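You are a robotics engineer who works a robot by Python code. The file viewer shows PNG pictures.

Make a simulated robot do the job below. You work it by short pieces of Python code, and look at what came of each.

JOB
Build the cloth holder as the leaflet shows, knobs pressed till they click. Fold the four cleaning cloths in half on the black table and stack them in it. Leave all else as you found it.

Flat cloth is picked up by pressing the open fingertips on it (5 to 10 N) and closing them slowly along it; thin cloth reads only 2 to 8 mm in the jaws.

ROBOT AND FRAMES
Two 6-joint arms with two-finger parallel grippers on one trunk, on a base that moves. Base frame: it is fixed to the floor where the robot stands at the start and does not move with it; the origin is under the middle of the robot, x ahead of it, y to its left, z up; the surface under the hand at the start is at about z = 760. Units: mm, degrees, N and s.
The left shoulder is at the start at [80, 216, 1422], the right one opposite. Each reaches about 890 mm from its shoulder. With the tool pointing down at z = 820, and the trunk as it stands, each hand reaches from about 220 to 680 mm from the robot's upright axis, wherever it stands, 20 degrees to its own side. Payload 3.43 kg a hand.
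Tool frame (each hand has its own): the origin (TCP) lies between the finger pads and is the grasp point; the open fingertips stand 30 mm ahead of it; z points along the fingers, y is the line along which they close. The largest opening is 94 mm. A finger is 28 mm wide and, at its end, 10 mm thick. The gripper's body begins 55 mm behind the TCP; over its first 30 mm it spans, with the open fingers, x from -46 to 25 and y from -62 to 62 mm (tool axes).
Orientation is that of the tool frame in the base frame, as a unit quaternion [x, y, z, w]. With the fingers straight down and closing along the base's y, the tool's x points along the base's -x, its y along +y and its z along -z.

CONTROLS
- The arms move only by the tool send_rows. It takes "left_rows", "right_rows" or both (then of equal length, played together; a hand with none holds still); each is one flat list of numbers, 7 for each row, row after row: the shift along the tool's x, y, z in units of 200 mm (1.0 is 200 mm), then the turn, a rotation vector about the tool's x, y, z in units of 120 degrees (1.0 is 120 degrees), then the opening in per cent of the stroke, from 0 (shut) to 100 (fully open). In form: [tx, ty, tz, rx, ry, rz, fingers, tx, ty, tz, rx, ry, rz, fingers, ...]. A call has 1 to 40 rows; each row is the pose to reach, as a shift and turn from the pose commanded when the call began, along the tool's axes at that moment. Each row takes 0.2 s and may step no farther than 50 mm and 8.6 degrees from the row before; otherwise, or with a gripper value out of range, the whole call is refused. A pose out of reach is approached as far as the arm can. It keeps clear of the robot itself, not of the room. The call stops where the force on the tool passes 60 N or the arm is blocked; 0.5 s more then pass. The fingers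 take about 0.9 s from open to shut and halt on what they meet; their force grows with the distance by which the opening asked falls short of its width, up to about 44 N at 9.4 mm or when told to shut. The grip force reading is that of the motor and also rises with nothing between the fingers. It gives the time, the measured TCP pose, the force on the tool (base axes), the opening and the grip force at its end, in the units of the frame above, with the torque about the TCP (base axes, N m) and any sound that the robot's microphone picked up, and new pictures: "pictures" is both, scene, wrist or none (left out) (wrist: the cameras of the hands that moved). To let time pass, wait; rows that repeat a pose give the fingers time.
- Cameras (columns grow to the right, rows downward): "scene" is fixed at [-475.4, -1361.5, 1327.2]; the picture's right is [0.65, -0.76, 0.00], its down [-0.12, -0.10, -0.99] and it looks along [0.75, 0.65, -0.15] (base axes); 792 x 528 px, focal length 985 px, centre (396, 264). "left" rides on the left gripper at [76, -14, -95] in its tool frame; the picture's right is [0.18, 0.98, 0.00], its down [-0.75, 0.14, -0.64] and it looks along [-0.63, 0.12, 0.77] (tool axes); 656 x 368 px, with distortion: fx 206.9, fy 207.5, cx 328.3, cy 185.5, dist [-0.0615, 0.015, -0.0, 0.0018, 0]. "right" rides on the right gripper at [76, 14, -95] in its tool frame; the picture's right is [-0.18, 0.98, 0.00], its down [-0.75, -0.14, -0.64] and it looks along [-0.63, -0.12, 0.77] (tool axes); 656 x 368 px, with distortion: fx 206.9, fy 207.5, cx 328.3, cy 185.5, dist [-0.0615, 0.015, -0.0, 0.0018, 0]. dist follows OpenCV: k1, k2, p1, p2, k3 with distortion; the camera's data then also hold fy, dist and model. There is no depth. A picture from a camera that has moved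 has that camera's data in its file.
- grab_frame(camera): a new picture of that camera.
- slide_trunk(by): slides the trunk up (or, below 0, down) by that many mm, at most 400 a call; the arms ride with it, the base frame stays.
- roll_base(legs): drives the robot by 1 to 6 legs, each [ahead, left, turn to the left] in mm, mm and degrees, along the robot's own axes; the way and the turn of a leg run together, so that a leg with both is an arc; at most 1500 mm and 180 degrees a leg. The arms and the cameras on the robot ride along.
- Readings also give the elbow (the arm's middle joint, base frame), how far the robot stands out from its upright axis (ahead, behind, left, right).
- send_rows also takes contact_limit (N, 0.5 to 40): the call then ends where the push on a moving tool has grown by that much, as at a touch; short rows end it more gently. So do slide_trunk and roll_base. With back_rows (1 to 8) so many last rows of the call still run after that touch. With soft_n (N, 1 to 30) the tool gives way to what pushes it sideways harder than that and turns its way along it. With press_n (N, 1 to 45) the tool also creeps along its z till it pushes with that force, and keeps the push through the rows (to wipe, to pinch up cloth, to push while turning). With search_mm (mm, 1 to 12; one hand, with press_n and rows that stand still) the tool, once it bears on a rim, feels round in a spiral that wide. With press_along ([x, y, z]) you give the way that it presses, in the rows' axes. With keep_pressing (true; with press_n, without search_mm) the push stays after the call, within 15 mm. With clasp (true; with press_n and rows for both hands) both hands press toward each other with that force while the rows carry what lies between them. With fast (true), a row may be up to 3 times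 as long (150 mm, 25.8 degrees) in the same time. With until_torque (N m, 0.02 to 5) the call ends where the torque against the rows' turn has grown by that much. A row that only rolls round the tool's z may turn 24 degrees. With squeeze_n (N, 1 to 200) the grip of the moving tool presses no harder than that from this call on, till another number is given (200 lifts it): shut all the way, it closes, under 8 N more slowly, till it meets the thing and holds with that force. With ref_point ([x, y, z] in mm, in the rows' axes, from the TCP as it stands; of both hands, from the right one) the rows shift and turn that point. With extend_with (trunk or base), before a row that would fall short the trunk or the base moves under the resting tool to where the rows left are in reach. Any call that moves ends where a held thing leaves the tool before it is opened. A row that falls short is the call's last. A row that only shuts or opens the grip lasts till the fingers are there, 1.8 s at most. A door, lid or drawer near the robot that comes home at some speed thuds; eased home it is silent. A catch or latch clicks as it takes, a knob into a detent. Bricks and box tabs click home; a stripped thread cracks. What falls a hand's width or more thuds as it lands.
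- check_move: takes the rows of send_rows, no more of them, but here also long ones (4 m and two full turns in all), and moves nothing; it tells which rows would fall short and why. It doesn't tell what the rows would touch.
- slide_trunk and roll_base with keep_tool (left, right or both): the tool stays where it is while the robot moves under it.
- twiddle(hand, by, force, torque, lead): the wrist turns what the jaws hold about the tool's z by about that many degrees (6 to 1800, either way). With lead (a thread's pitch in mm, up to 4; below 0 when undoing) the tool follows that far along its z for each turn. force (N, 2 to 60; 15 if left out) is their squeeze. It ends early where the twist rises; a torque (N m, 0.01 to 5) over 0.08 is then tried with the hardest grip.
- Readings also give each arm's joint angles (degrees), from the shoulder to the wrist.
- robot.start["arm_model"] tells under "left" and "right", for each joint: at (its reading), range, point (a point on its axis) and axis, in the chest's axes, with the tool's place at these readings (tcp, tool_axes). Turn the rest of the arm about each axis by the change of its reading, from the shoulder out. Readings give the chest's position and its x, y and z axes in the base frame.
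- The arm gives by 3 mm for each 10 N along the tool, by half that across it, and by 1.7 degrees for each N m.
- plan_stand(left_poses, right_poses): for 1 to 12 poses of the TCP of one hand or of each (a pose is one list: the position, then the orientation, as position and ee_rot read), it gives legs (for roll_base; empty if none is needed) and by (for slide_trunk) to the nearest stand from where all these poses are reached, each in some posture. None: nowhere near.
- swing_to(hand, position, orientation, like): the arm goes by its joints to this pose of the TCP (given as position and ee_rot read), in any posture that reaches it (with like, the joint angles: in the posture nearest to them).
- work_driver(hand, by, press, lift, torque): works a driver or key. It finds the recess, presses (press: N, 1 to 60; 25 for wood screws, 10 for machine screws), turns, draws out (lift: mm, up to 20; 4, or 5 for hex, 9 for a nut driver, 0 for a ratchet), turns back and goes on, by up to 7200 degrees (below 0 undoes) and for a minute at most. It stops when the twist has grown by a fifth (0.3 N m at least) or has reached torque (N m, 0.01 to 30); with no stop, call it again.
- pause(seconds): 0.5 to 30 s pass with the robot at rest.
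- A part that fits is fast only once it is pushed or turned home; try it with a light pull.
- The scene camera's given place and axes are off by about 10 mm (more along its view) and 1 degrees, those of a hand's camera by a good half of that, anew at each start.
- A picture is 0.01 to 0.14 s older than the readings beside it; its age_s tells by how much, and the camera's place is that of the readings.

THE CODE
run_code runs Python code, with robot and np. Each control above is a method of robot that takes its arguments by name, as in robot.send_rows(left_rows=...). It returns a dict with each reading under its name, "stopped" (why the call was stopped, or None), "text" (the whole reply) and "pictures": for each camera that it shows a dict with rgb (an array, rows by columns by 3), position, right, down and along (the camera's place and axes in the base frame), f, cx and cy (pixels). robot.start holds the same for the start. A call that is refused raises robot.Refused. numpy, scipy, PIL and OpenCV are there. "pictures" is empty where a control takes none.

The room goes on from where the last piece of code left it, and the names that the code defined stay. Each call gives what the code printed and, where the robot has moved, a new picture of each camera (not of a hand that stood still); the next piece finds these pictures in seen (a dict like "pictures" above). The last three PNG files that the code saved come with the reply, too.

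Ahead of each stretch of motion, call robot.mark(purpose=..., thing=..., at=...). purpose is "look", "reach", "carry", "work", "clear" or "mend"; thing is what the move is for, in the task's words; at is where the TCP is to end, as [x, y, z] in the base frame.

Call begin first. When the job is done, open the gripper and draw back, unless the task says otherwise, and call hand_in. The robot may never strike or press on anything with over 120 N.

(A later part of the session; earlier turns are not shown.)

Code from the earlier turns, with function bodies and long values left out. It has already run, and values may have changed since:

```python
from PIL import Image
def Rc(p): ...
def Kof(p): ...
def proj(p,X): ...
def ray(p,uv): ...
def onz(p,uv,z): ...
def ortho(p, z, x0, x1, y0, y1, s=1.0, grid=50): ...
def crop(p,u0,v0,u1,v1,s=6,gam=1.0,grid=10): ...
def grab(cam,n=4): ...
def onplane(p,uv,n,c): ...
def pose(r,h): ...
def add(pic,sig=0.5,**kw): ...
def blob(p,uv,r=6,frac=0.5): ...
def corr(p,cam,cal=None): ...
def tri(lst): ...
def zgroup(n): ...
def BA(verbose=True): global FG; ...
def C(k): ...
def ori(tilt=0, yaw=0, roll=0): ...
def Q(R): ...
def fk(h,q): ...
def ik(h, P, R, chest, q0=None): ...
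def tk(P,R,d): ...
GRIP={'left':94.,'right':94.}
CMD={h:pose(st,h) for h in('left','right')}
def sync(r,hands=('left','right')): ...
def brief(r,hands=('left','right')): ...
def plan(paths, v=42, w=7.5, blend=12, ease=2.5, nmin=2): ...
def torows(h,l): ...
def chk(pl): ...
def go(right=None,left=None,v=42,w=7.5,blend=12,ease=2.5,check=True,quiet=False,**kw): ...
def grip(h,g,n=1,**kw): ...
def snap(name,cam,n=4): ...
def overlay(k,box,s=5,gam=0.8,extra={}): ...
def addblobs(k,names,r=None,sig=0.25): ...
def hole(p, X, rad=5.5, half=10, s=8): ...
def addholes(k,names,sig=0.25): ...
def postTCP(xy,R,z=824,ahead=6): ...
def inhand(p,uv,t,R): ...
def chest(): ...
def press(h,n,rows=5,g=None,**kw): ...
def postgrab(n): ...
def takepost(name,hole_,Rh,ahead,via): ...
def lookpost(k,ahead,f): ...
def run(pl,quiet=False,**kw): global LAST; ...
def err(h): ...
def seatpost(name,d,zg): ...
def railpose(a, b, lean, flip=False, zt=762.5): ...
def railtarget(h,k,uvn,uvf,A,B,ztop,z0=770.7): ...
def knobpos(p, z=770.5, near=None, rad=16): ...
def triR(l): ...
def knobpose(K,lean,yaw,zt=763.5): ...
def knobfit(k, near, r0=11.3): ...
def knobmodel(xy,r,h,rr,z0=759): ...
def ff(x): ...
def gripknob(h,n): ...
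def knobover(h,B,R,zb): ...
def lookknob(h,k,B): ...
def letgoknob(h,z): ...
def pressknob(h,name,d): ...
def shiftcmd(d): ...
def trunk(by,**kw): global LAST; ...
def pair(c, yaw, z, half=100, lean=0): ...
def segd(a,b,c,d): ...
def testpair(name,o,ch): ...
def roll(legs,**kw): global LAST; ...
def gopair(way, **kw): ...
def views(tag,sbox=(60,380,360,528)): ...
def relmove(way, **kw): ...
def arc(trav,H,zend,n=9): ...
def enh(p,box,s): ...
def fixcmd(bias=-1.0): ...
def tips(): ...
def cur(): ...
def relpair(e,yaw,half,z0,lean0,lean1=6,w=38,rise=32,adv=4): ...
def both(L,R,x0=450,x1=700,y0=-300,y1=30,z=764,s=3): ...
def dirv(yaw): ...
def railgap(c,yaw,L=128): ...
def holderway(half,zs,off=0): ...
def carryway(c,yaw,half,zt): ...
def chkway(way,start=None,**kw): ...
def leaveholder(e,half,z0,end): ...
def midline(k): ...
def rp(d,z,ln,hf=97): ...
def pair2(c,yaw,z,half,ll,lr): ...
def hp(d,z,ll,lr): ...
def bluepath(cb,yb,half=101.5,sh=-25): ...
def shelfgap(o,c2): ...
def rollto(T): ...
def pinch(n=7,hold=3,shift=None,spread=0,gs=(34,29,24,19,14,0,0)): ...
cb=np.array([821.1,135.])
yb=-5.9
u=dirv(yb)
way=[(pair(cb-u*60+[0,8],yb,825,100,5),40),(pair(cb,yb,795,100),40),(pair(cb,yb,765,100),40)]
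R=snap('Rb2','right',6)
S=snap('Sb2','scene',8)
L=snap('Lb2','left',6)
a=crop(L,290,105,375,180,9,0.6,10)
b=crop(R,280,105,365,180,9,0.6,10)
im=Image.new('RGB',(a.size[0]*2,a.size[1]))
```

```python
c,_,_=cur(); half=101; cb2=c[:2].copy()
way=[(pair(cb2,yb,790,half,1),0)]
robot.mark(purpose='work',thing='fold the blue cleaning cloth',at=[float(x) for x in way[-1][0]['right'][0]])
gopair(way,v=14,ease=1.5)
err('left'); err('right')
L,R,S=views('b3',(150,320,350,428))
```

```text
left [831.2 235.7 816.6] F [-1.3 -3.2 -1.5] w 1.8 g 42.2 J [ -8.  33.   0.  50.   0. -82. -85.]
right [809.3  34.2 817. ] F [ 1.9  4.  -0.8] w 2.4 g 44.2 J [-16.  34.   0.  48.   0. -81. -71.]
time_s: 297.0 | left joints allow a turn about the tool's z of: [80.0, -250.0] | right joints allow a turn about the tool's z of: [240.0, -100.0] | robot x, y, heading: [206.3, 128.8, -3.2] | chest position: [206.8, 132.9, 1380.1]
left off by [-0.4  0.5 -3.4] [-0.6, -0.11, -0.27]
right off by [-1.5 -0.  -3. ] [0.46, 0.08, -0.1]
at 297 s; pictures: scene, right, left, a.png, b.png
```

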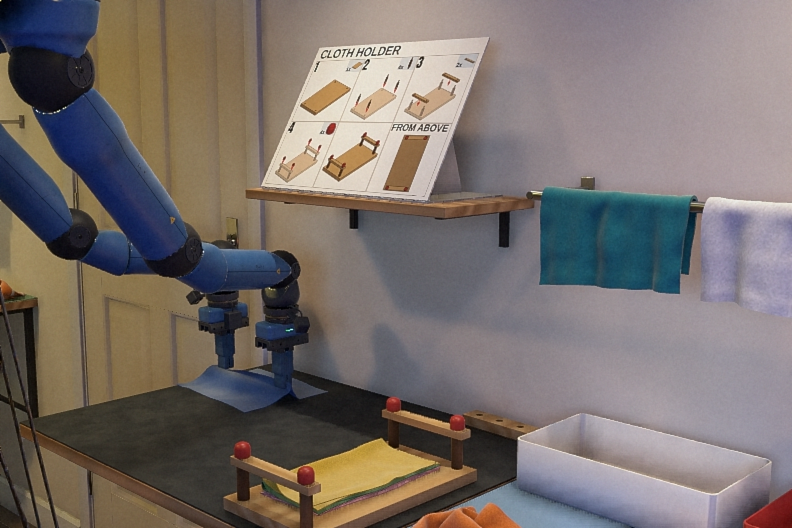

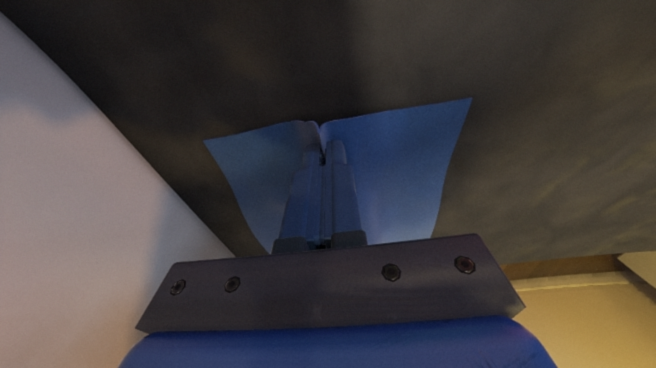

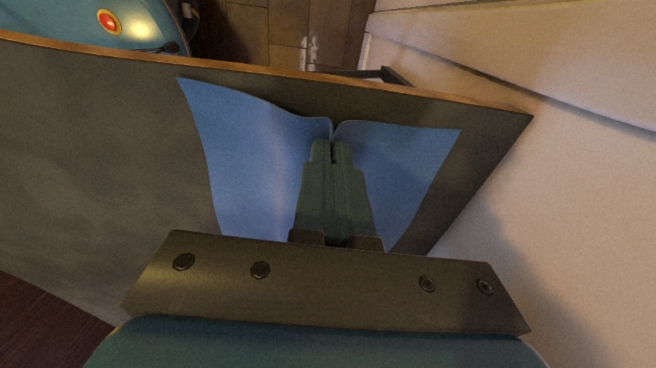

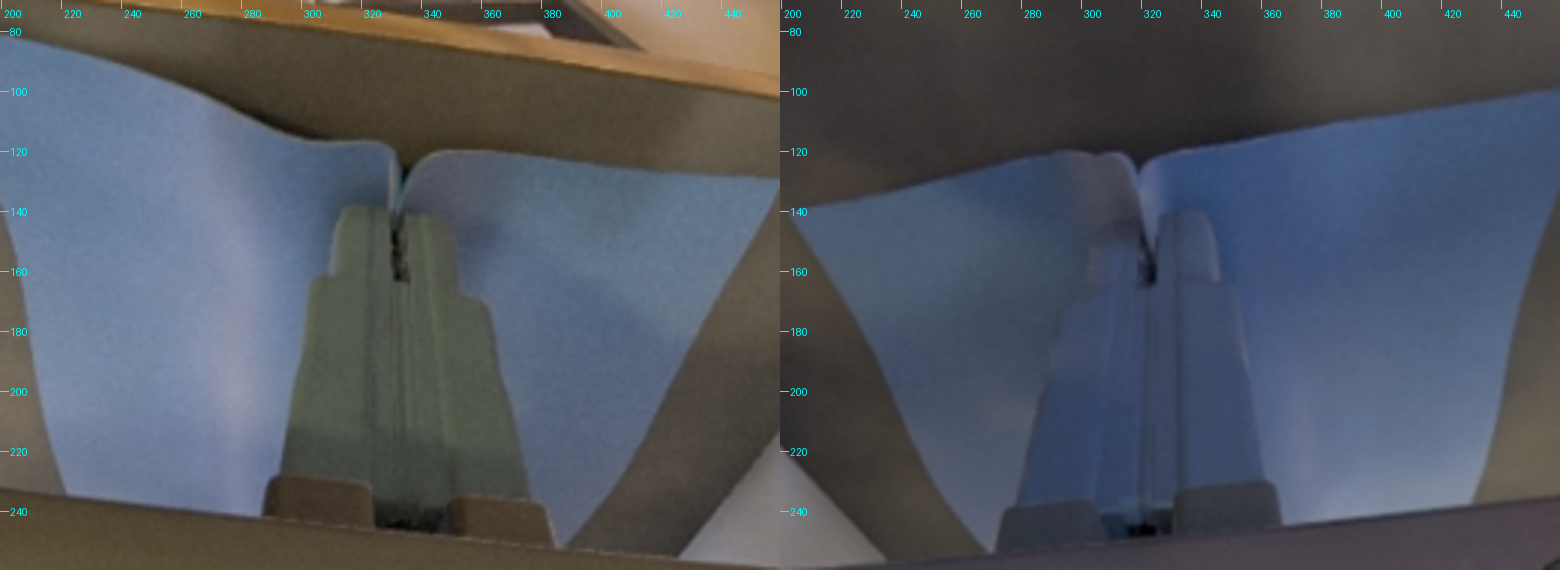

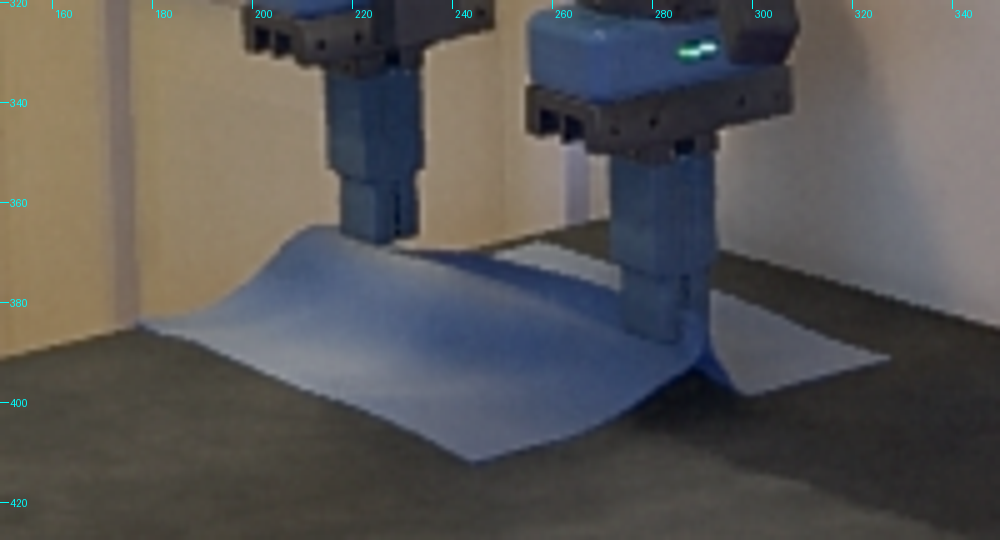

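```python
fixcmd(-0.5)
way=[(pair(cb2,yb,764,100.5,0),0)]
robot.mark(purpose='mend',thing='pleated pinch on the blue cleaning cloth',at=[float(x) for x in way[-1][0]['left'][0]])
gopair(way,v=14,ease=1.5)
t,Rl=CMD['left']
r=run({'left':[(t,Rl,0)]*2+[(t,Rl,g) for g in (13,19,25,31,36,40,40)]},press_n=7)
err('left')
L,R,S=views('b4',(150,320,350,428))
both(L,R,660,990,-30,310,761.5,2.5)
```

```text
left [832.  234.2 794.3] F [-0.6 -3.   2.5] w 1.8 g 41.9 J [ -8.  36.   0.  40.   0. -76. -85.]
right [811.1  33.8 793.9] F [0.  3.4 0.3] w 2.4 g 44.0 J [-16.  38.   0.  36.   0. -74. -72.]
time_s: 298.2 | left joints allow a turn about the tool's z of: [80.0, -250.0] | right joints allow a turn about the tool's z of: [240.0, -100.0] | robot x, y, heading: [206.3, 128.8, -3.2] | chest position: [206.4, 132.7, 1380.2]
left [833.8 235.8 791.9] F [1.9 0.2 6.2] w 39.5 g 0.0 J [ -8.  37.   0.  39.   0. -75. -85.]
time_s: 306.0 | left joints allow a turn about the tool's z of: [80.0, -250.0] | robot x, y, heading: [206.3, 128.8, -3.2] | chest position: [206.2, 132.9, 1380.2]
left off by [0. 0. 0.] [-0.34, -0.31, -0.26]
at 306 s; pictures: scene, right, left, a.png, b.png, c.png
```

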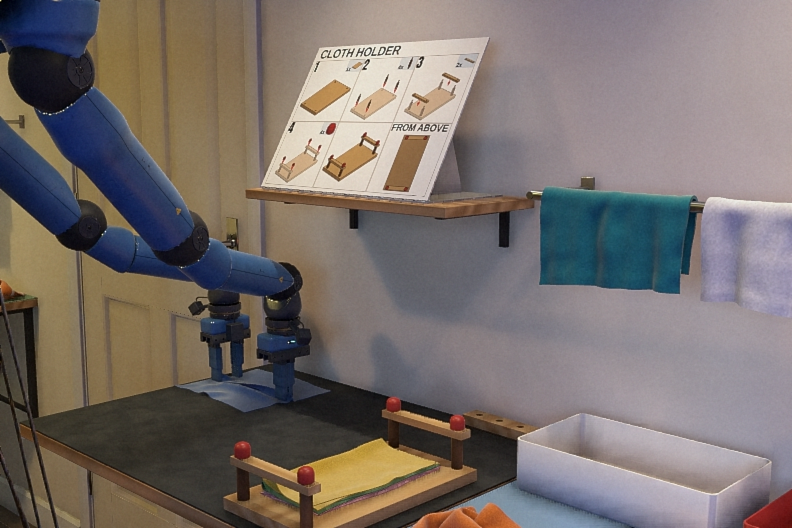

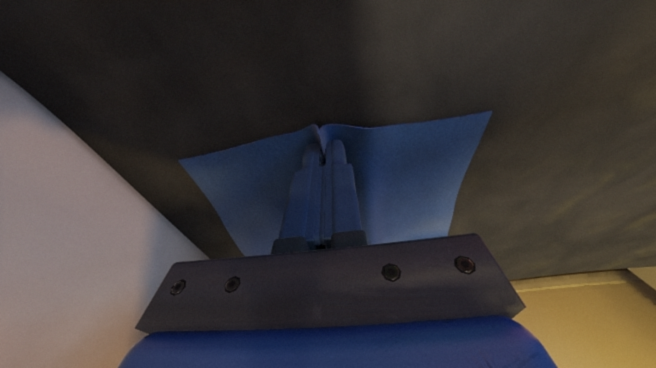

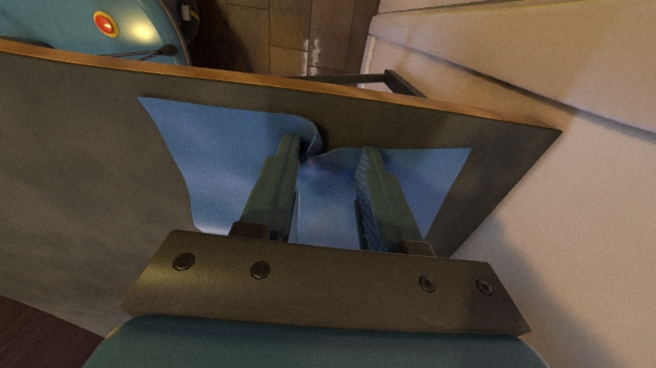

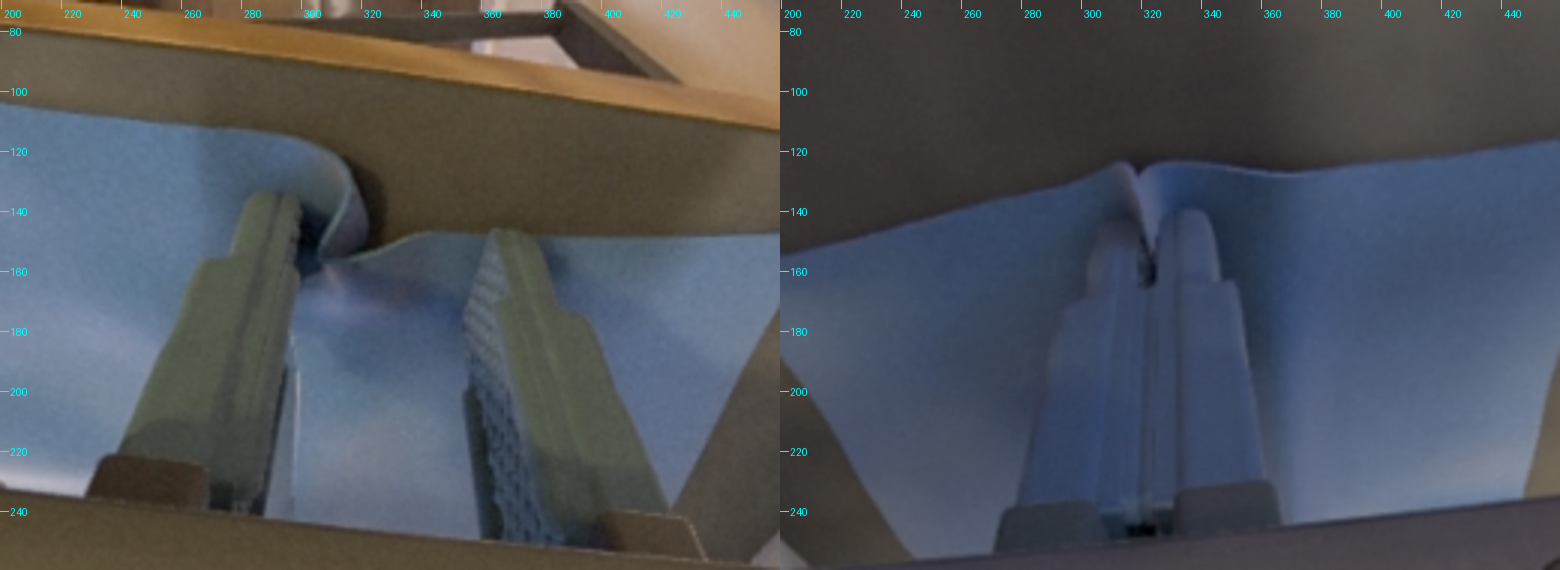

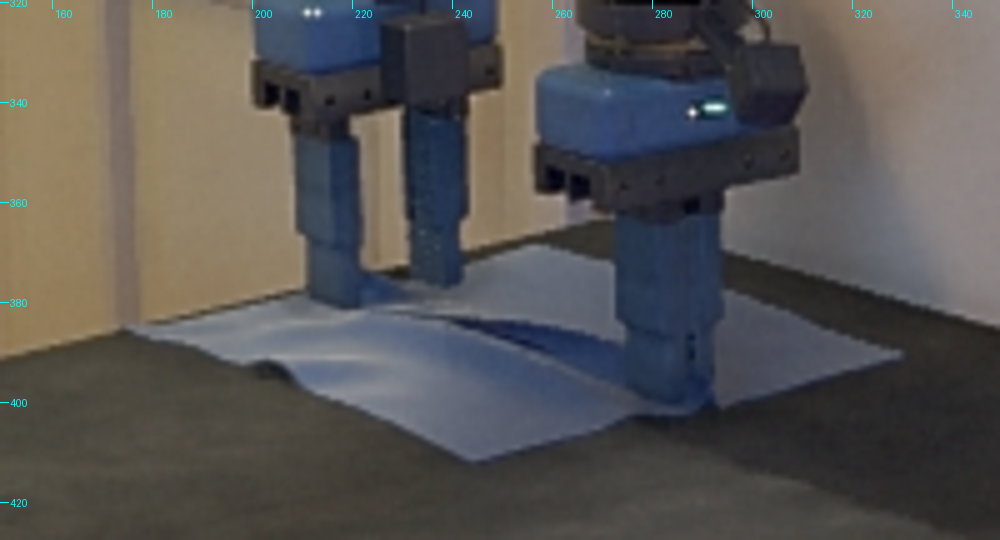

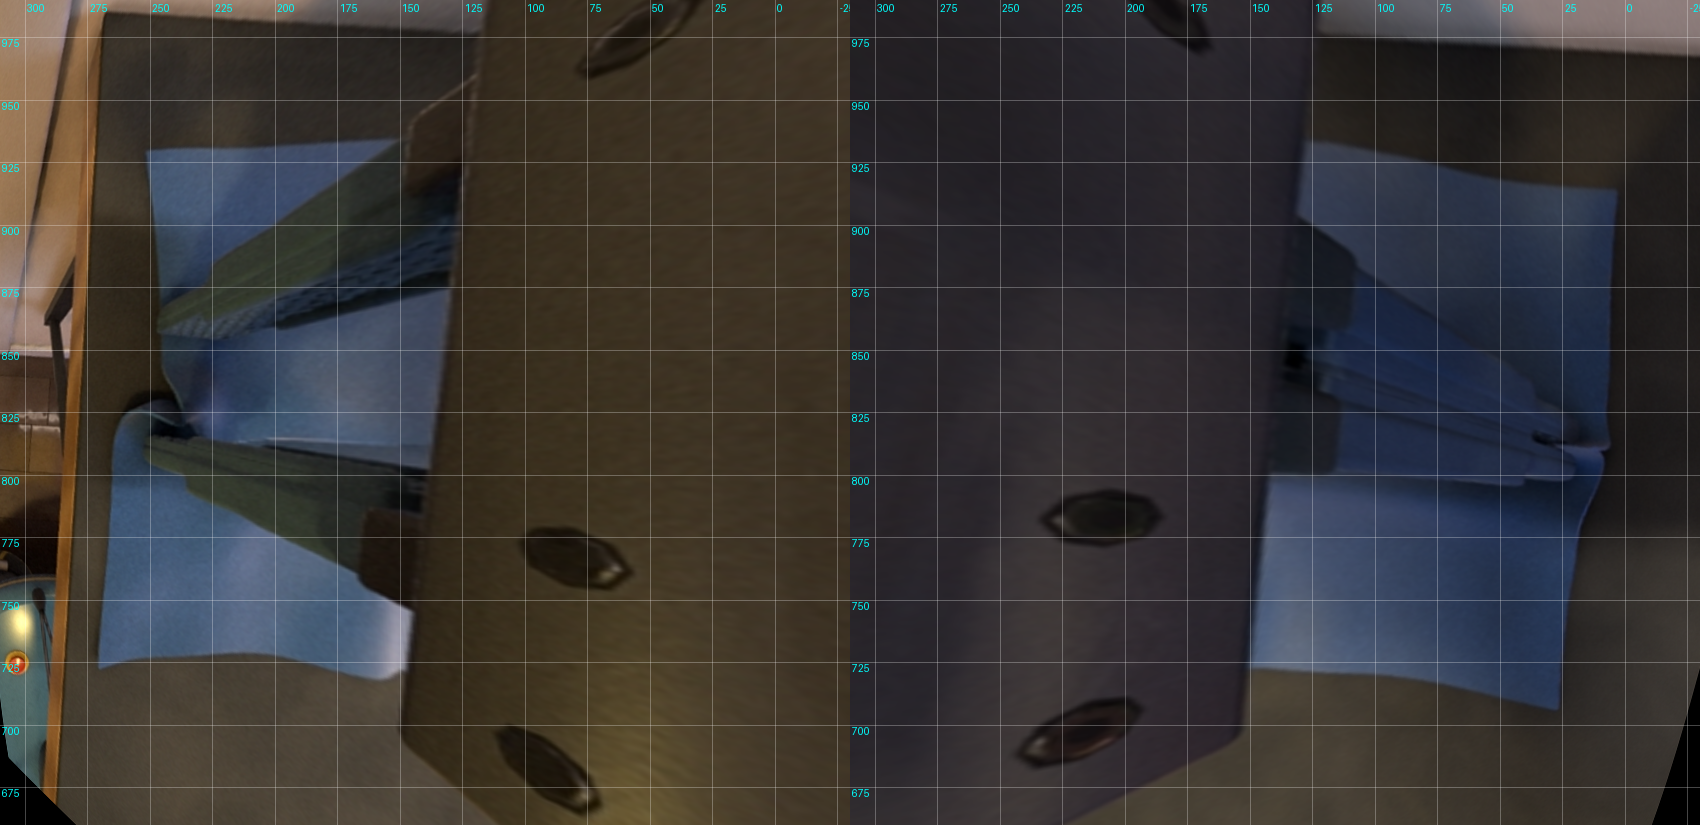

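```python
t,Rl=CMD['left']; n3=np.r_[dirv(yb+90),0]
tgt=pair(cb2-u*6,yb,788,96,0)['left'][0]
robot.mark(purpose='mend',thing='pleat in the blue cleaning cloth',at=[float(x) for x in tgt])
CMD['left']=(t-[0,0,1.5],Rl)
go(left=[(t+[0,0,14],Rl,40),(tgt,Rl,52)],v=14,ease=1.5,blend=5)
err('left')
L,R,S=views('b5',(150,320,350,428))
both(L,R,660,990,-30,310,761.5,2.5)
```

```text
left [824.4 230.7 817. ] F [-1.   0.8 -1.9] w 51.8 g 0.1 J [ -9.  32.   0.  51.   0. -84. -84.]
time_s: 307.1 | left joints allow a turn about the tool's z of: [80.0, -250.0] | robot x, y, heading: [206.3, 128.8, -3.2] | chest position: [206.5, 132.9, 1380.2]
left off by [-1.2 -0.1 -1. ] [-0.17, -0.15, -0.26]
at 307 s; pictures: scene, left, a.png, b.png, c.png
```

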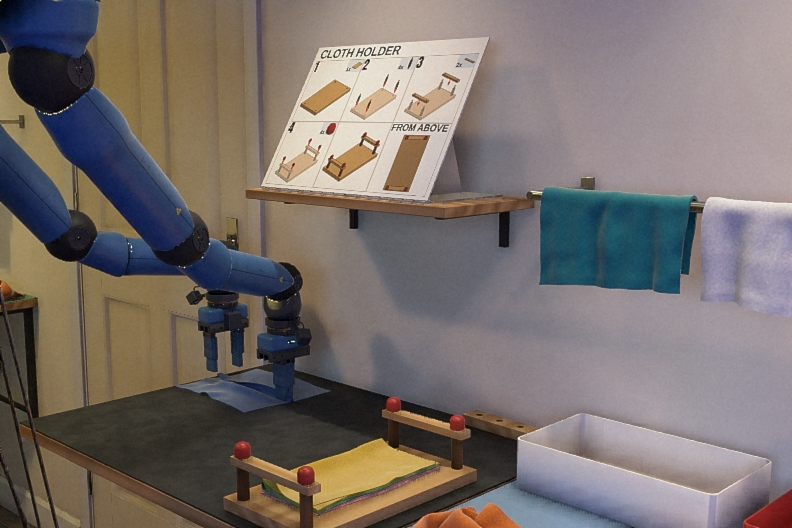

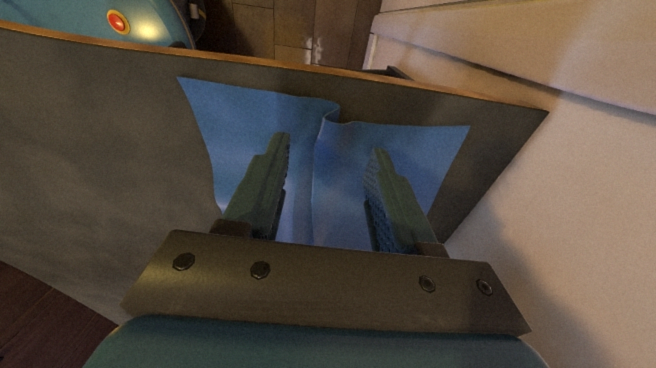

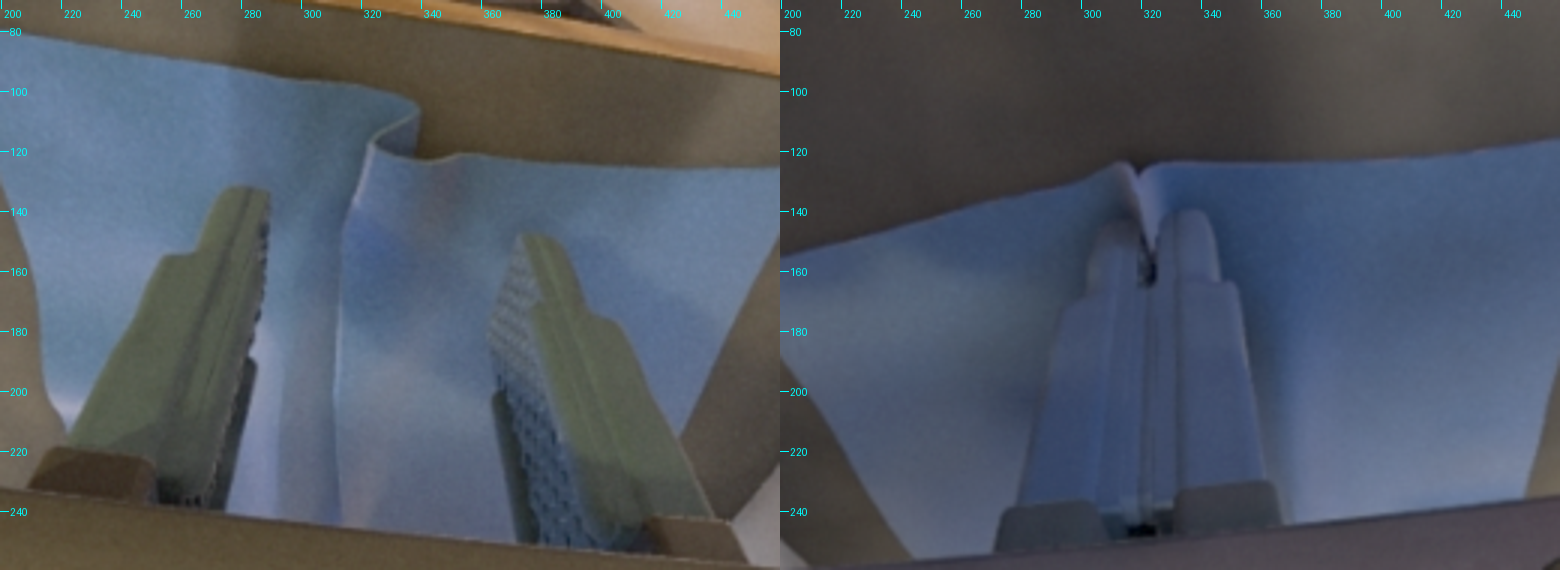

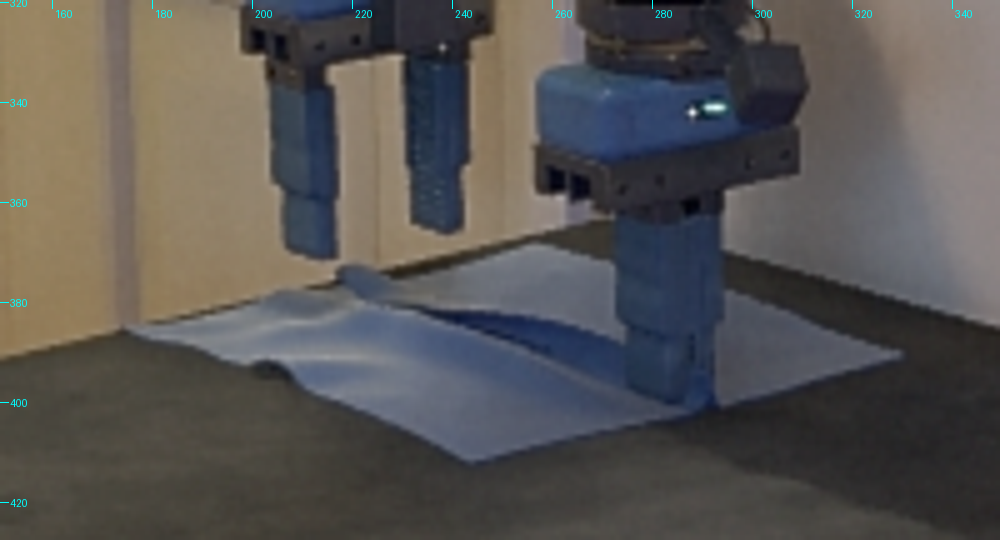

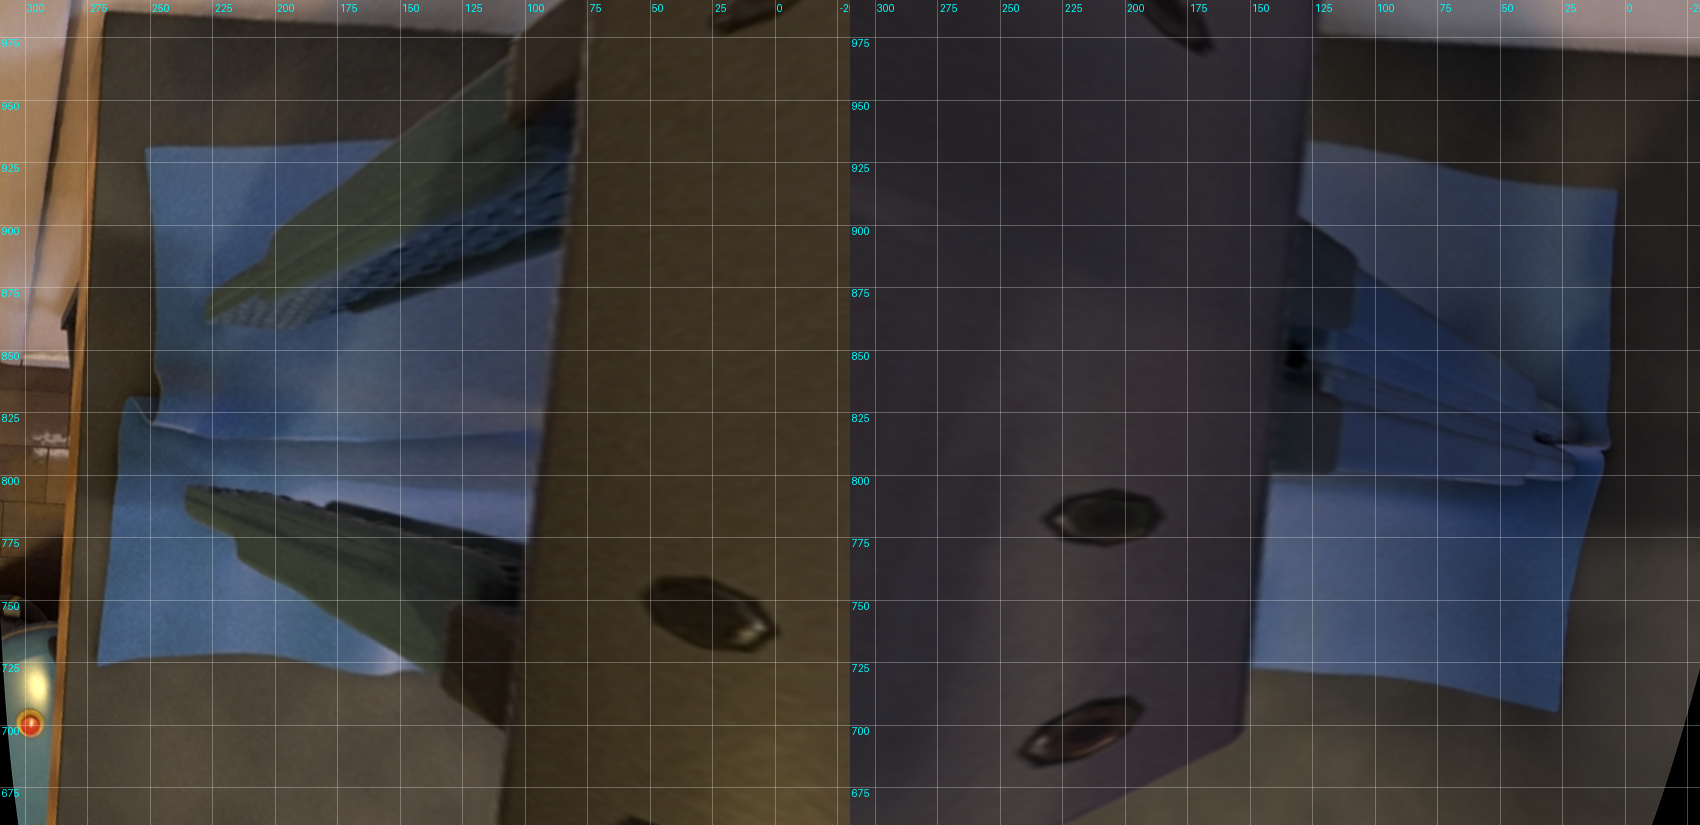

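```python
t,Rl=CMD['left']; t1=np.r_[t[:2]+[1,1],795]
robot.mark(purpose='mend',thing='pleat in the blue cleaning cloth',at=[float(x) for x in t1-[0,0,3]])
go(left=[(t1,Rl,52)],v=14,ease=1.5)
r=run({'left':[(t1,Rl,52)]*3+[(t1,Rl,g) for g in (58,64,70,76,76)]},press_n=7)
L,R,S=views('b6',(150,320,350,428))
both(L,R,660,990,-30,310,761.5,2.5)
```

```text
left [825.1 231.7 794.4] F [-0.3 -0.6  1.2] w 51.8 g 0.1 J [ -9.  34.   0.  44.   0. -78. -84.]
time_s: 308.4 | left joints allow a turn about the tool's z of: [80.0, -250.0] | robot x, y, heading: [206.3, 128.8, -3.2] | chest position: [206.5, 132.9, 1380.2]
left [827.3 231.6 791.6] F [ 3.  -0.8  6.6] w 75.6 g 0.1 J [ -9.  35.   0.  42.   0. -77. -84.]
time_s: 310.3 | left joints allow a turn about the tool's z of: [80.0, -250.0] | robot x, y, heading: [206.3, 128.8, -3.2] | chest position: [206.4, 132.7, 1380.2]
at 310 s; pictures: scene, left, a.png, b.png, c.png
```

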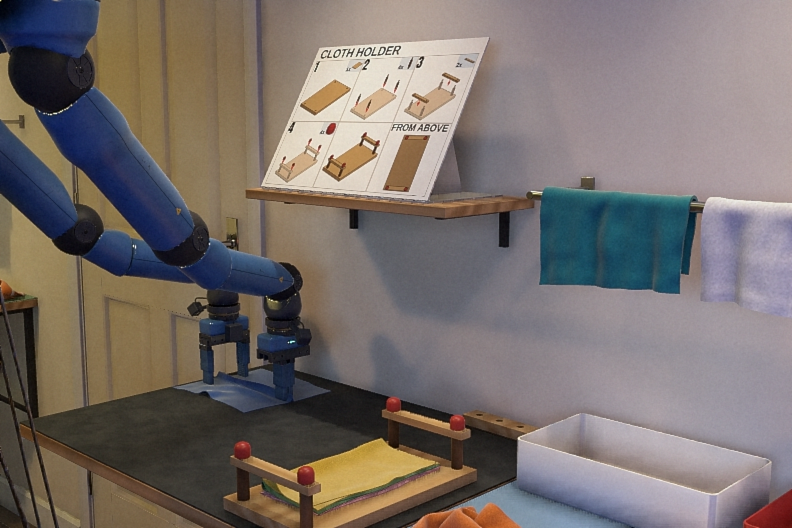

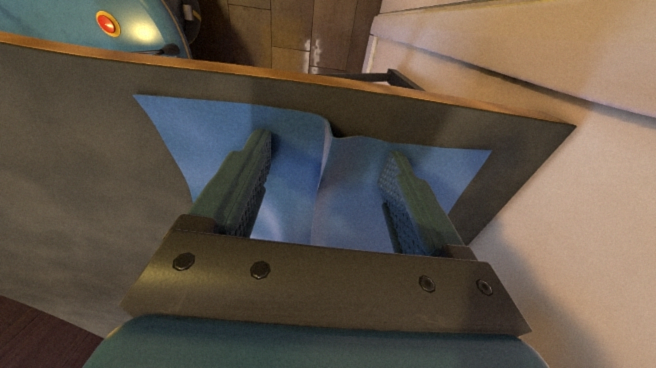

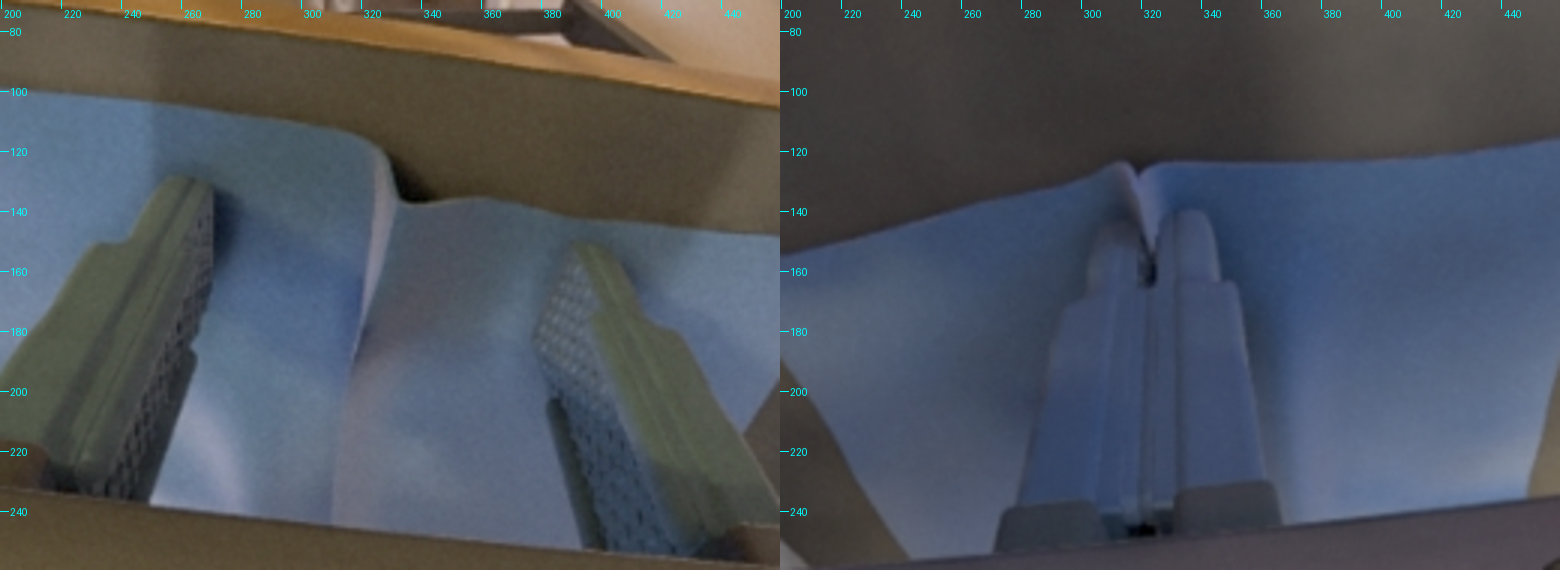

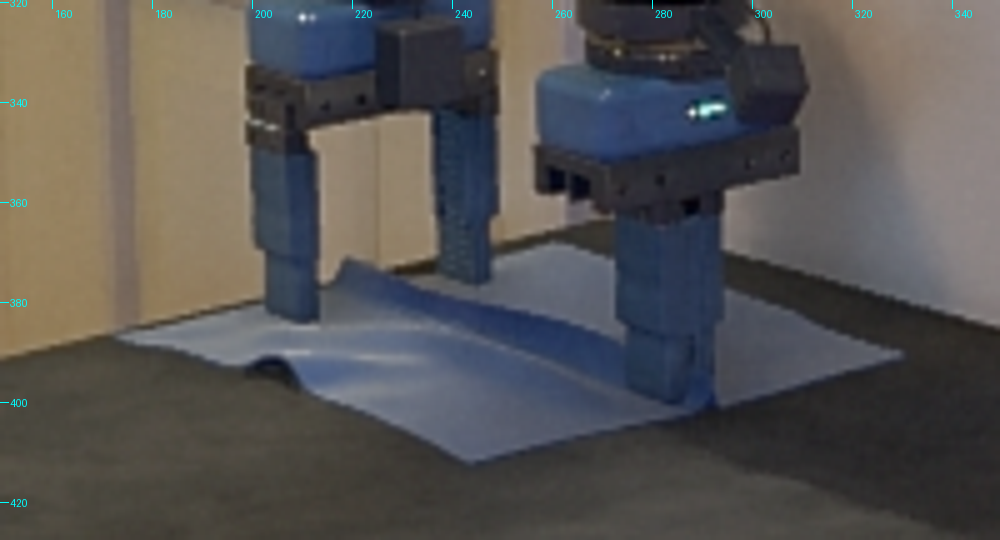

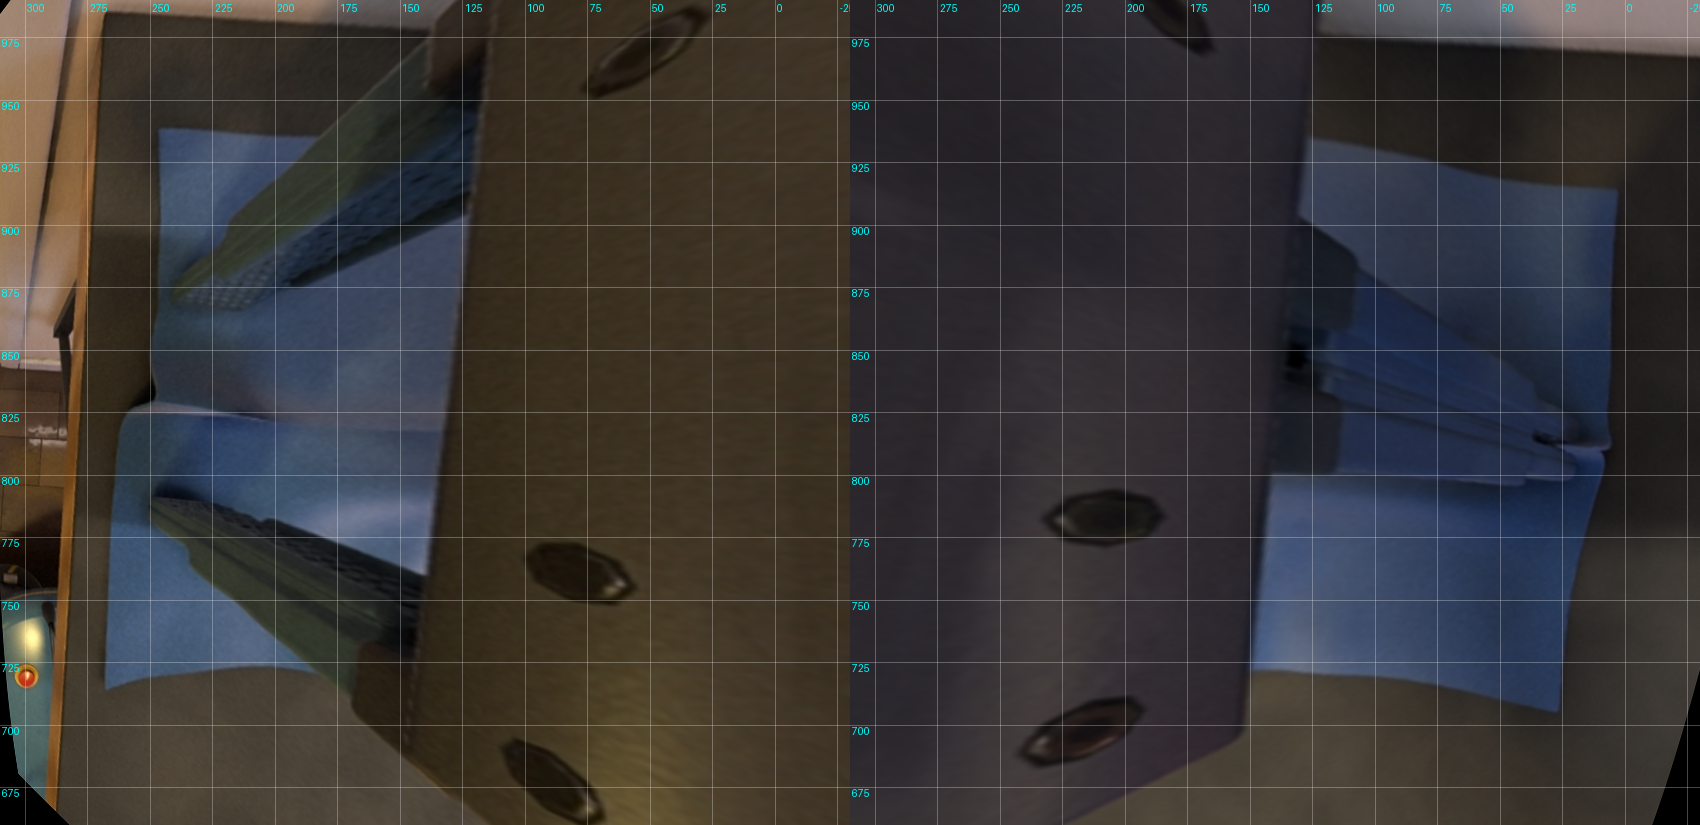

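```python
t,Rl=CMD['left']; CMD['left']=(t-[0.8,0,1.7],Rl)
P=np.array([825.8,232.8,0])
seq=[(798,76),(799,62),(799,46),(797,32),(795.5,23),(794.5,15),(794.5,0),(794.5,0)]
robot.mark(purpose='mend',thing='middle ridge of the blue cleaning cloth',at=[825.8,232.8,794.5])
r=run({'left':[(P+[0,0,z],Rl,g) for z,g in seq]})
err('left')
L,R,S=views('b7',(150,320,350,428))
```

```text
left [824.3 233.1 793.1] F [0.2 2.  0.6] w 2.4 g 44.1 J [ -8.  34.   0.  43.   0. -78. -85.]
time_s: 313.2 | left joints allow a turn about the tool's z of: [80.0, -250.0] | robot x, y, heading: [206.3, 128.8, -3.2] | chest position: [206.6, 132.9, 1380.2]
left off by [-1.5  0.3 -1.4] [-0.15, 0.17, -0.42]
at 313 s; pictures: scene, left, a.png, b.png
```

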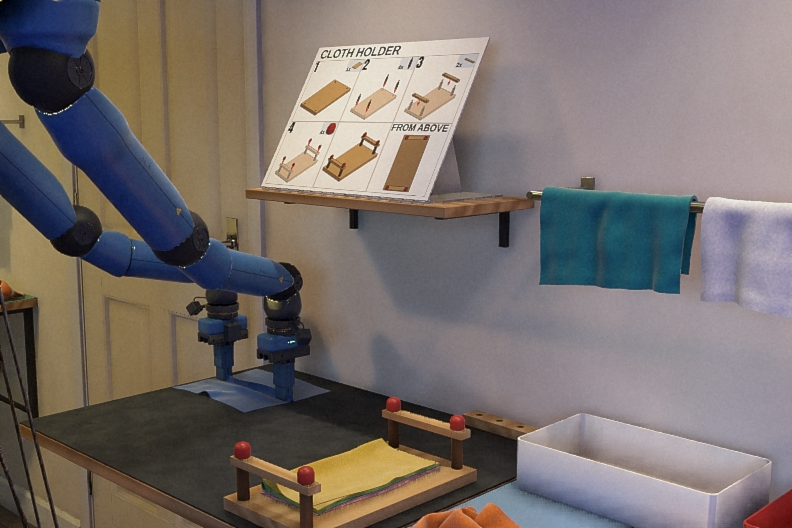

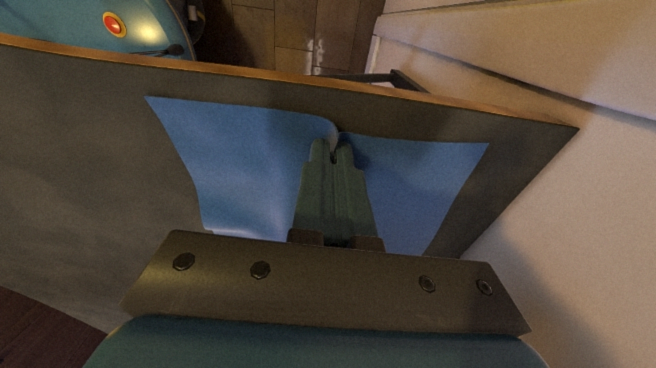

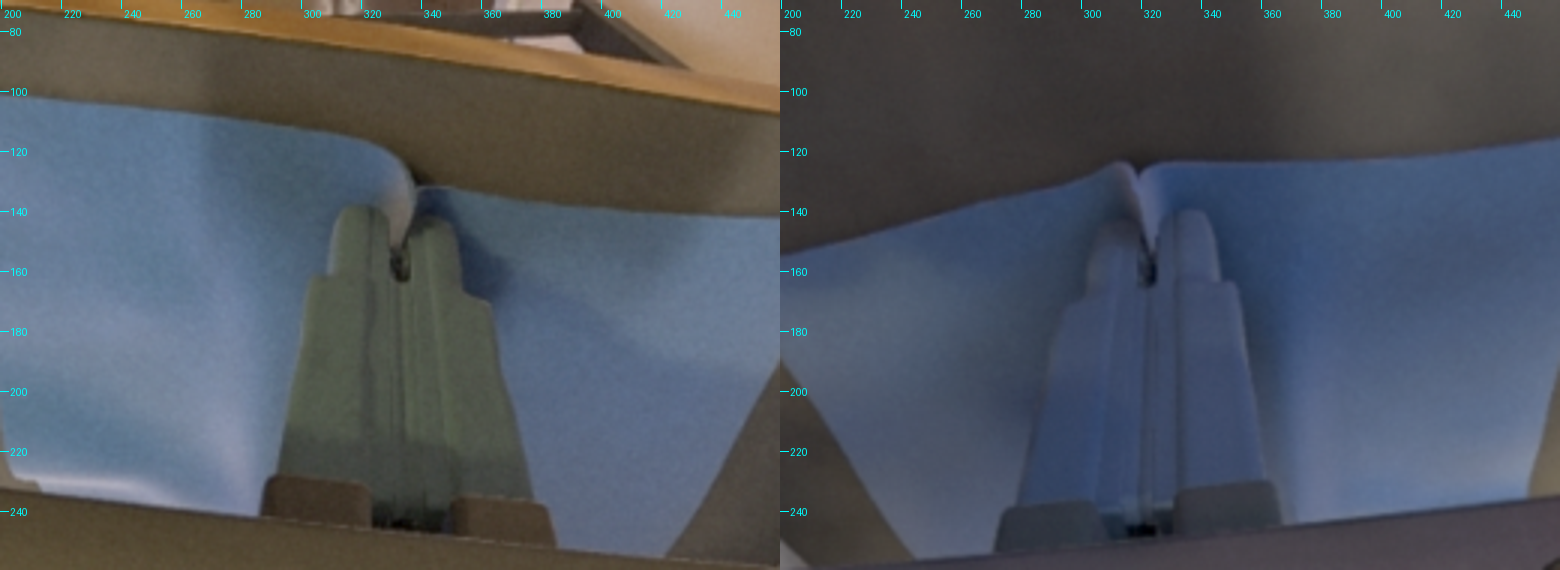

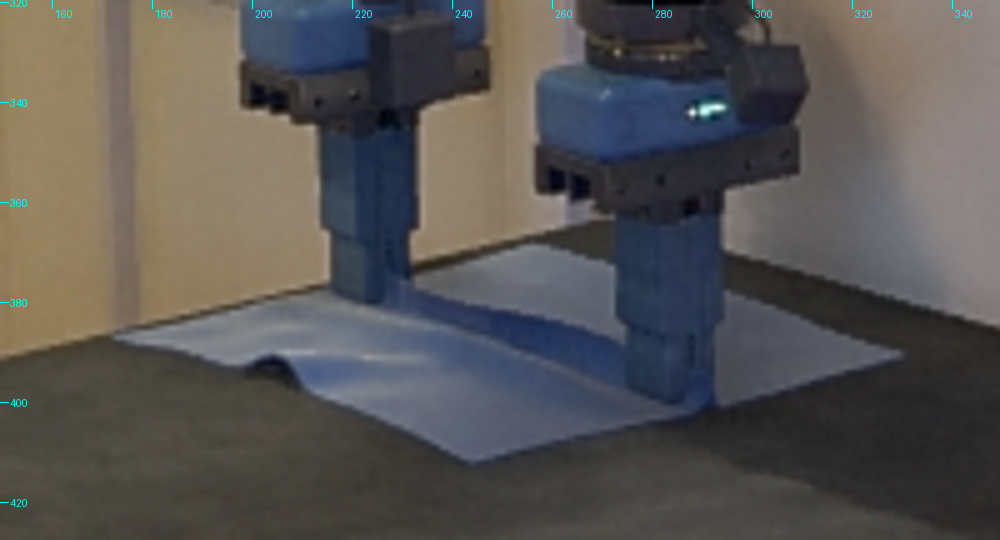

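```python
fixcmd()
c,yb,hh=cur(); print(c,yb,hh); half=101; u=dirv(yb); u3=np.r_[u,0]; nb=dirv(yb+90)
eb=c[:2]-u*225-nb*15
way=[(pair(c[:2],yb,800,half,2),0),(pair(c[:2]-u*12,yb,850,half,11),0),(pair(c[:2]-u*40-nb*3,yb,885,half,18),0),(pair(c[:2]-u*78-nb*11,yb,897,half,14),0),(pair(eb+u*112,yb,895,half,7),0)]
for o,g in way: print(shelfgap(o,chest()))
robot.mark(purpose='work',thing='fold the blue cleaning cloth',at=[float(x) for x in way[-1][0]['right'][0]])
gopair(way,v=20,blend=12)
err('left'); err('right')
L,R,S=views('b8',(100,280,340,428))
```

```text
[817.3 133.  764.3] -3.9717047756706734 100.34098115924519
['l gap 117 wrist [ 816.  234. 1035.]', 'r gap 115 wrist [ 802.   33. 1035.]']
['l gap 81 wrist [ 768.  238. 1081.]', 'r gap 81 wrist [ 754.   36. 1081.]']
['l gap 75 wrist [ 712.  239. 1108.]', 'r gap 76 wrist [ 698.   37. 1109.]']
['l gap 84 wrist [ 689.  232. 1125.]', 'r gap 85 wrist [ 675.   31. 1125.]']
['l gap 89 wrist [ 682.  229. 1128.]', 'r gap 90 wrist [ 668.   27. 1128.]']
left [707.  227.4 924.3] F [ 1.6 -0.2  0.6] w 2.4 g 43.4 J [ -13.    9.    0.  105.   -1. -108.  -78.]
right [693.   24.8 924.1] F [ 1.7 -0.1  0.3] w 2.4 g 43.5 J [ -19.   11.    0.  103.   -2. -108.  -71.]
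time_s: 316.3 | left joints allow a turn about the tool's z of: [90.0, -250.0] | right joints allow a turn about the tool's z of: [240.0, -100.0] | robot x, y, heading: [206.3, 128.8, -3.2] | chest position: [206.4, 132.9, 1380.2]
left off by [ 0.1  0.5 -0.5] [-0.23, -0.13, -0.34]
right off by [ 0.1 -0.6 -0.7] [0.58, -0.0, -0.22]
at 317 s; pictures: scene, right, left, a.png, b.png
```

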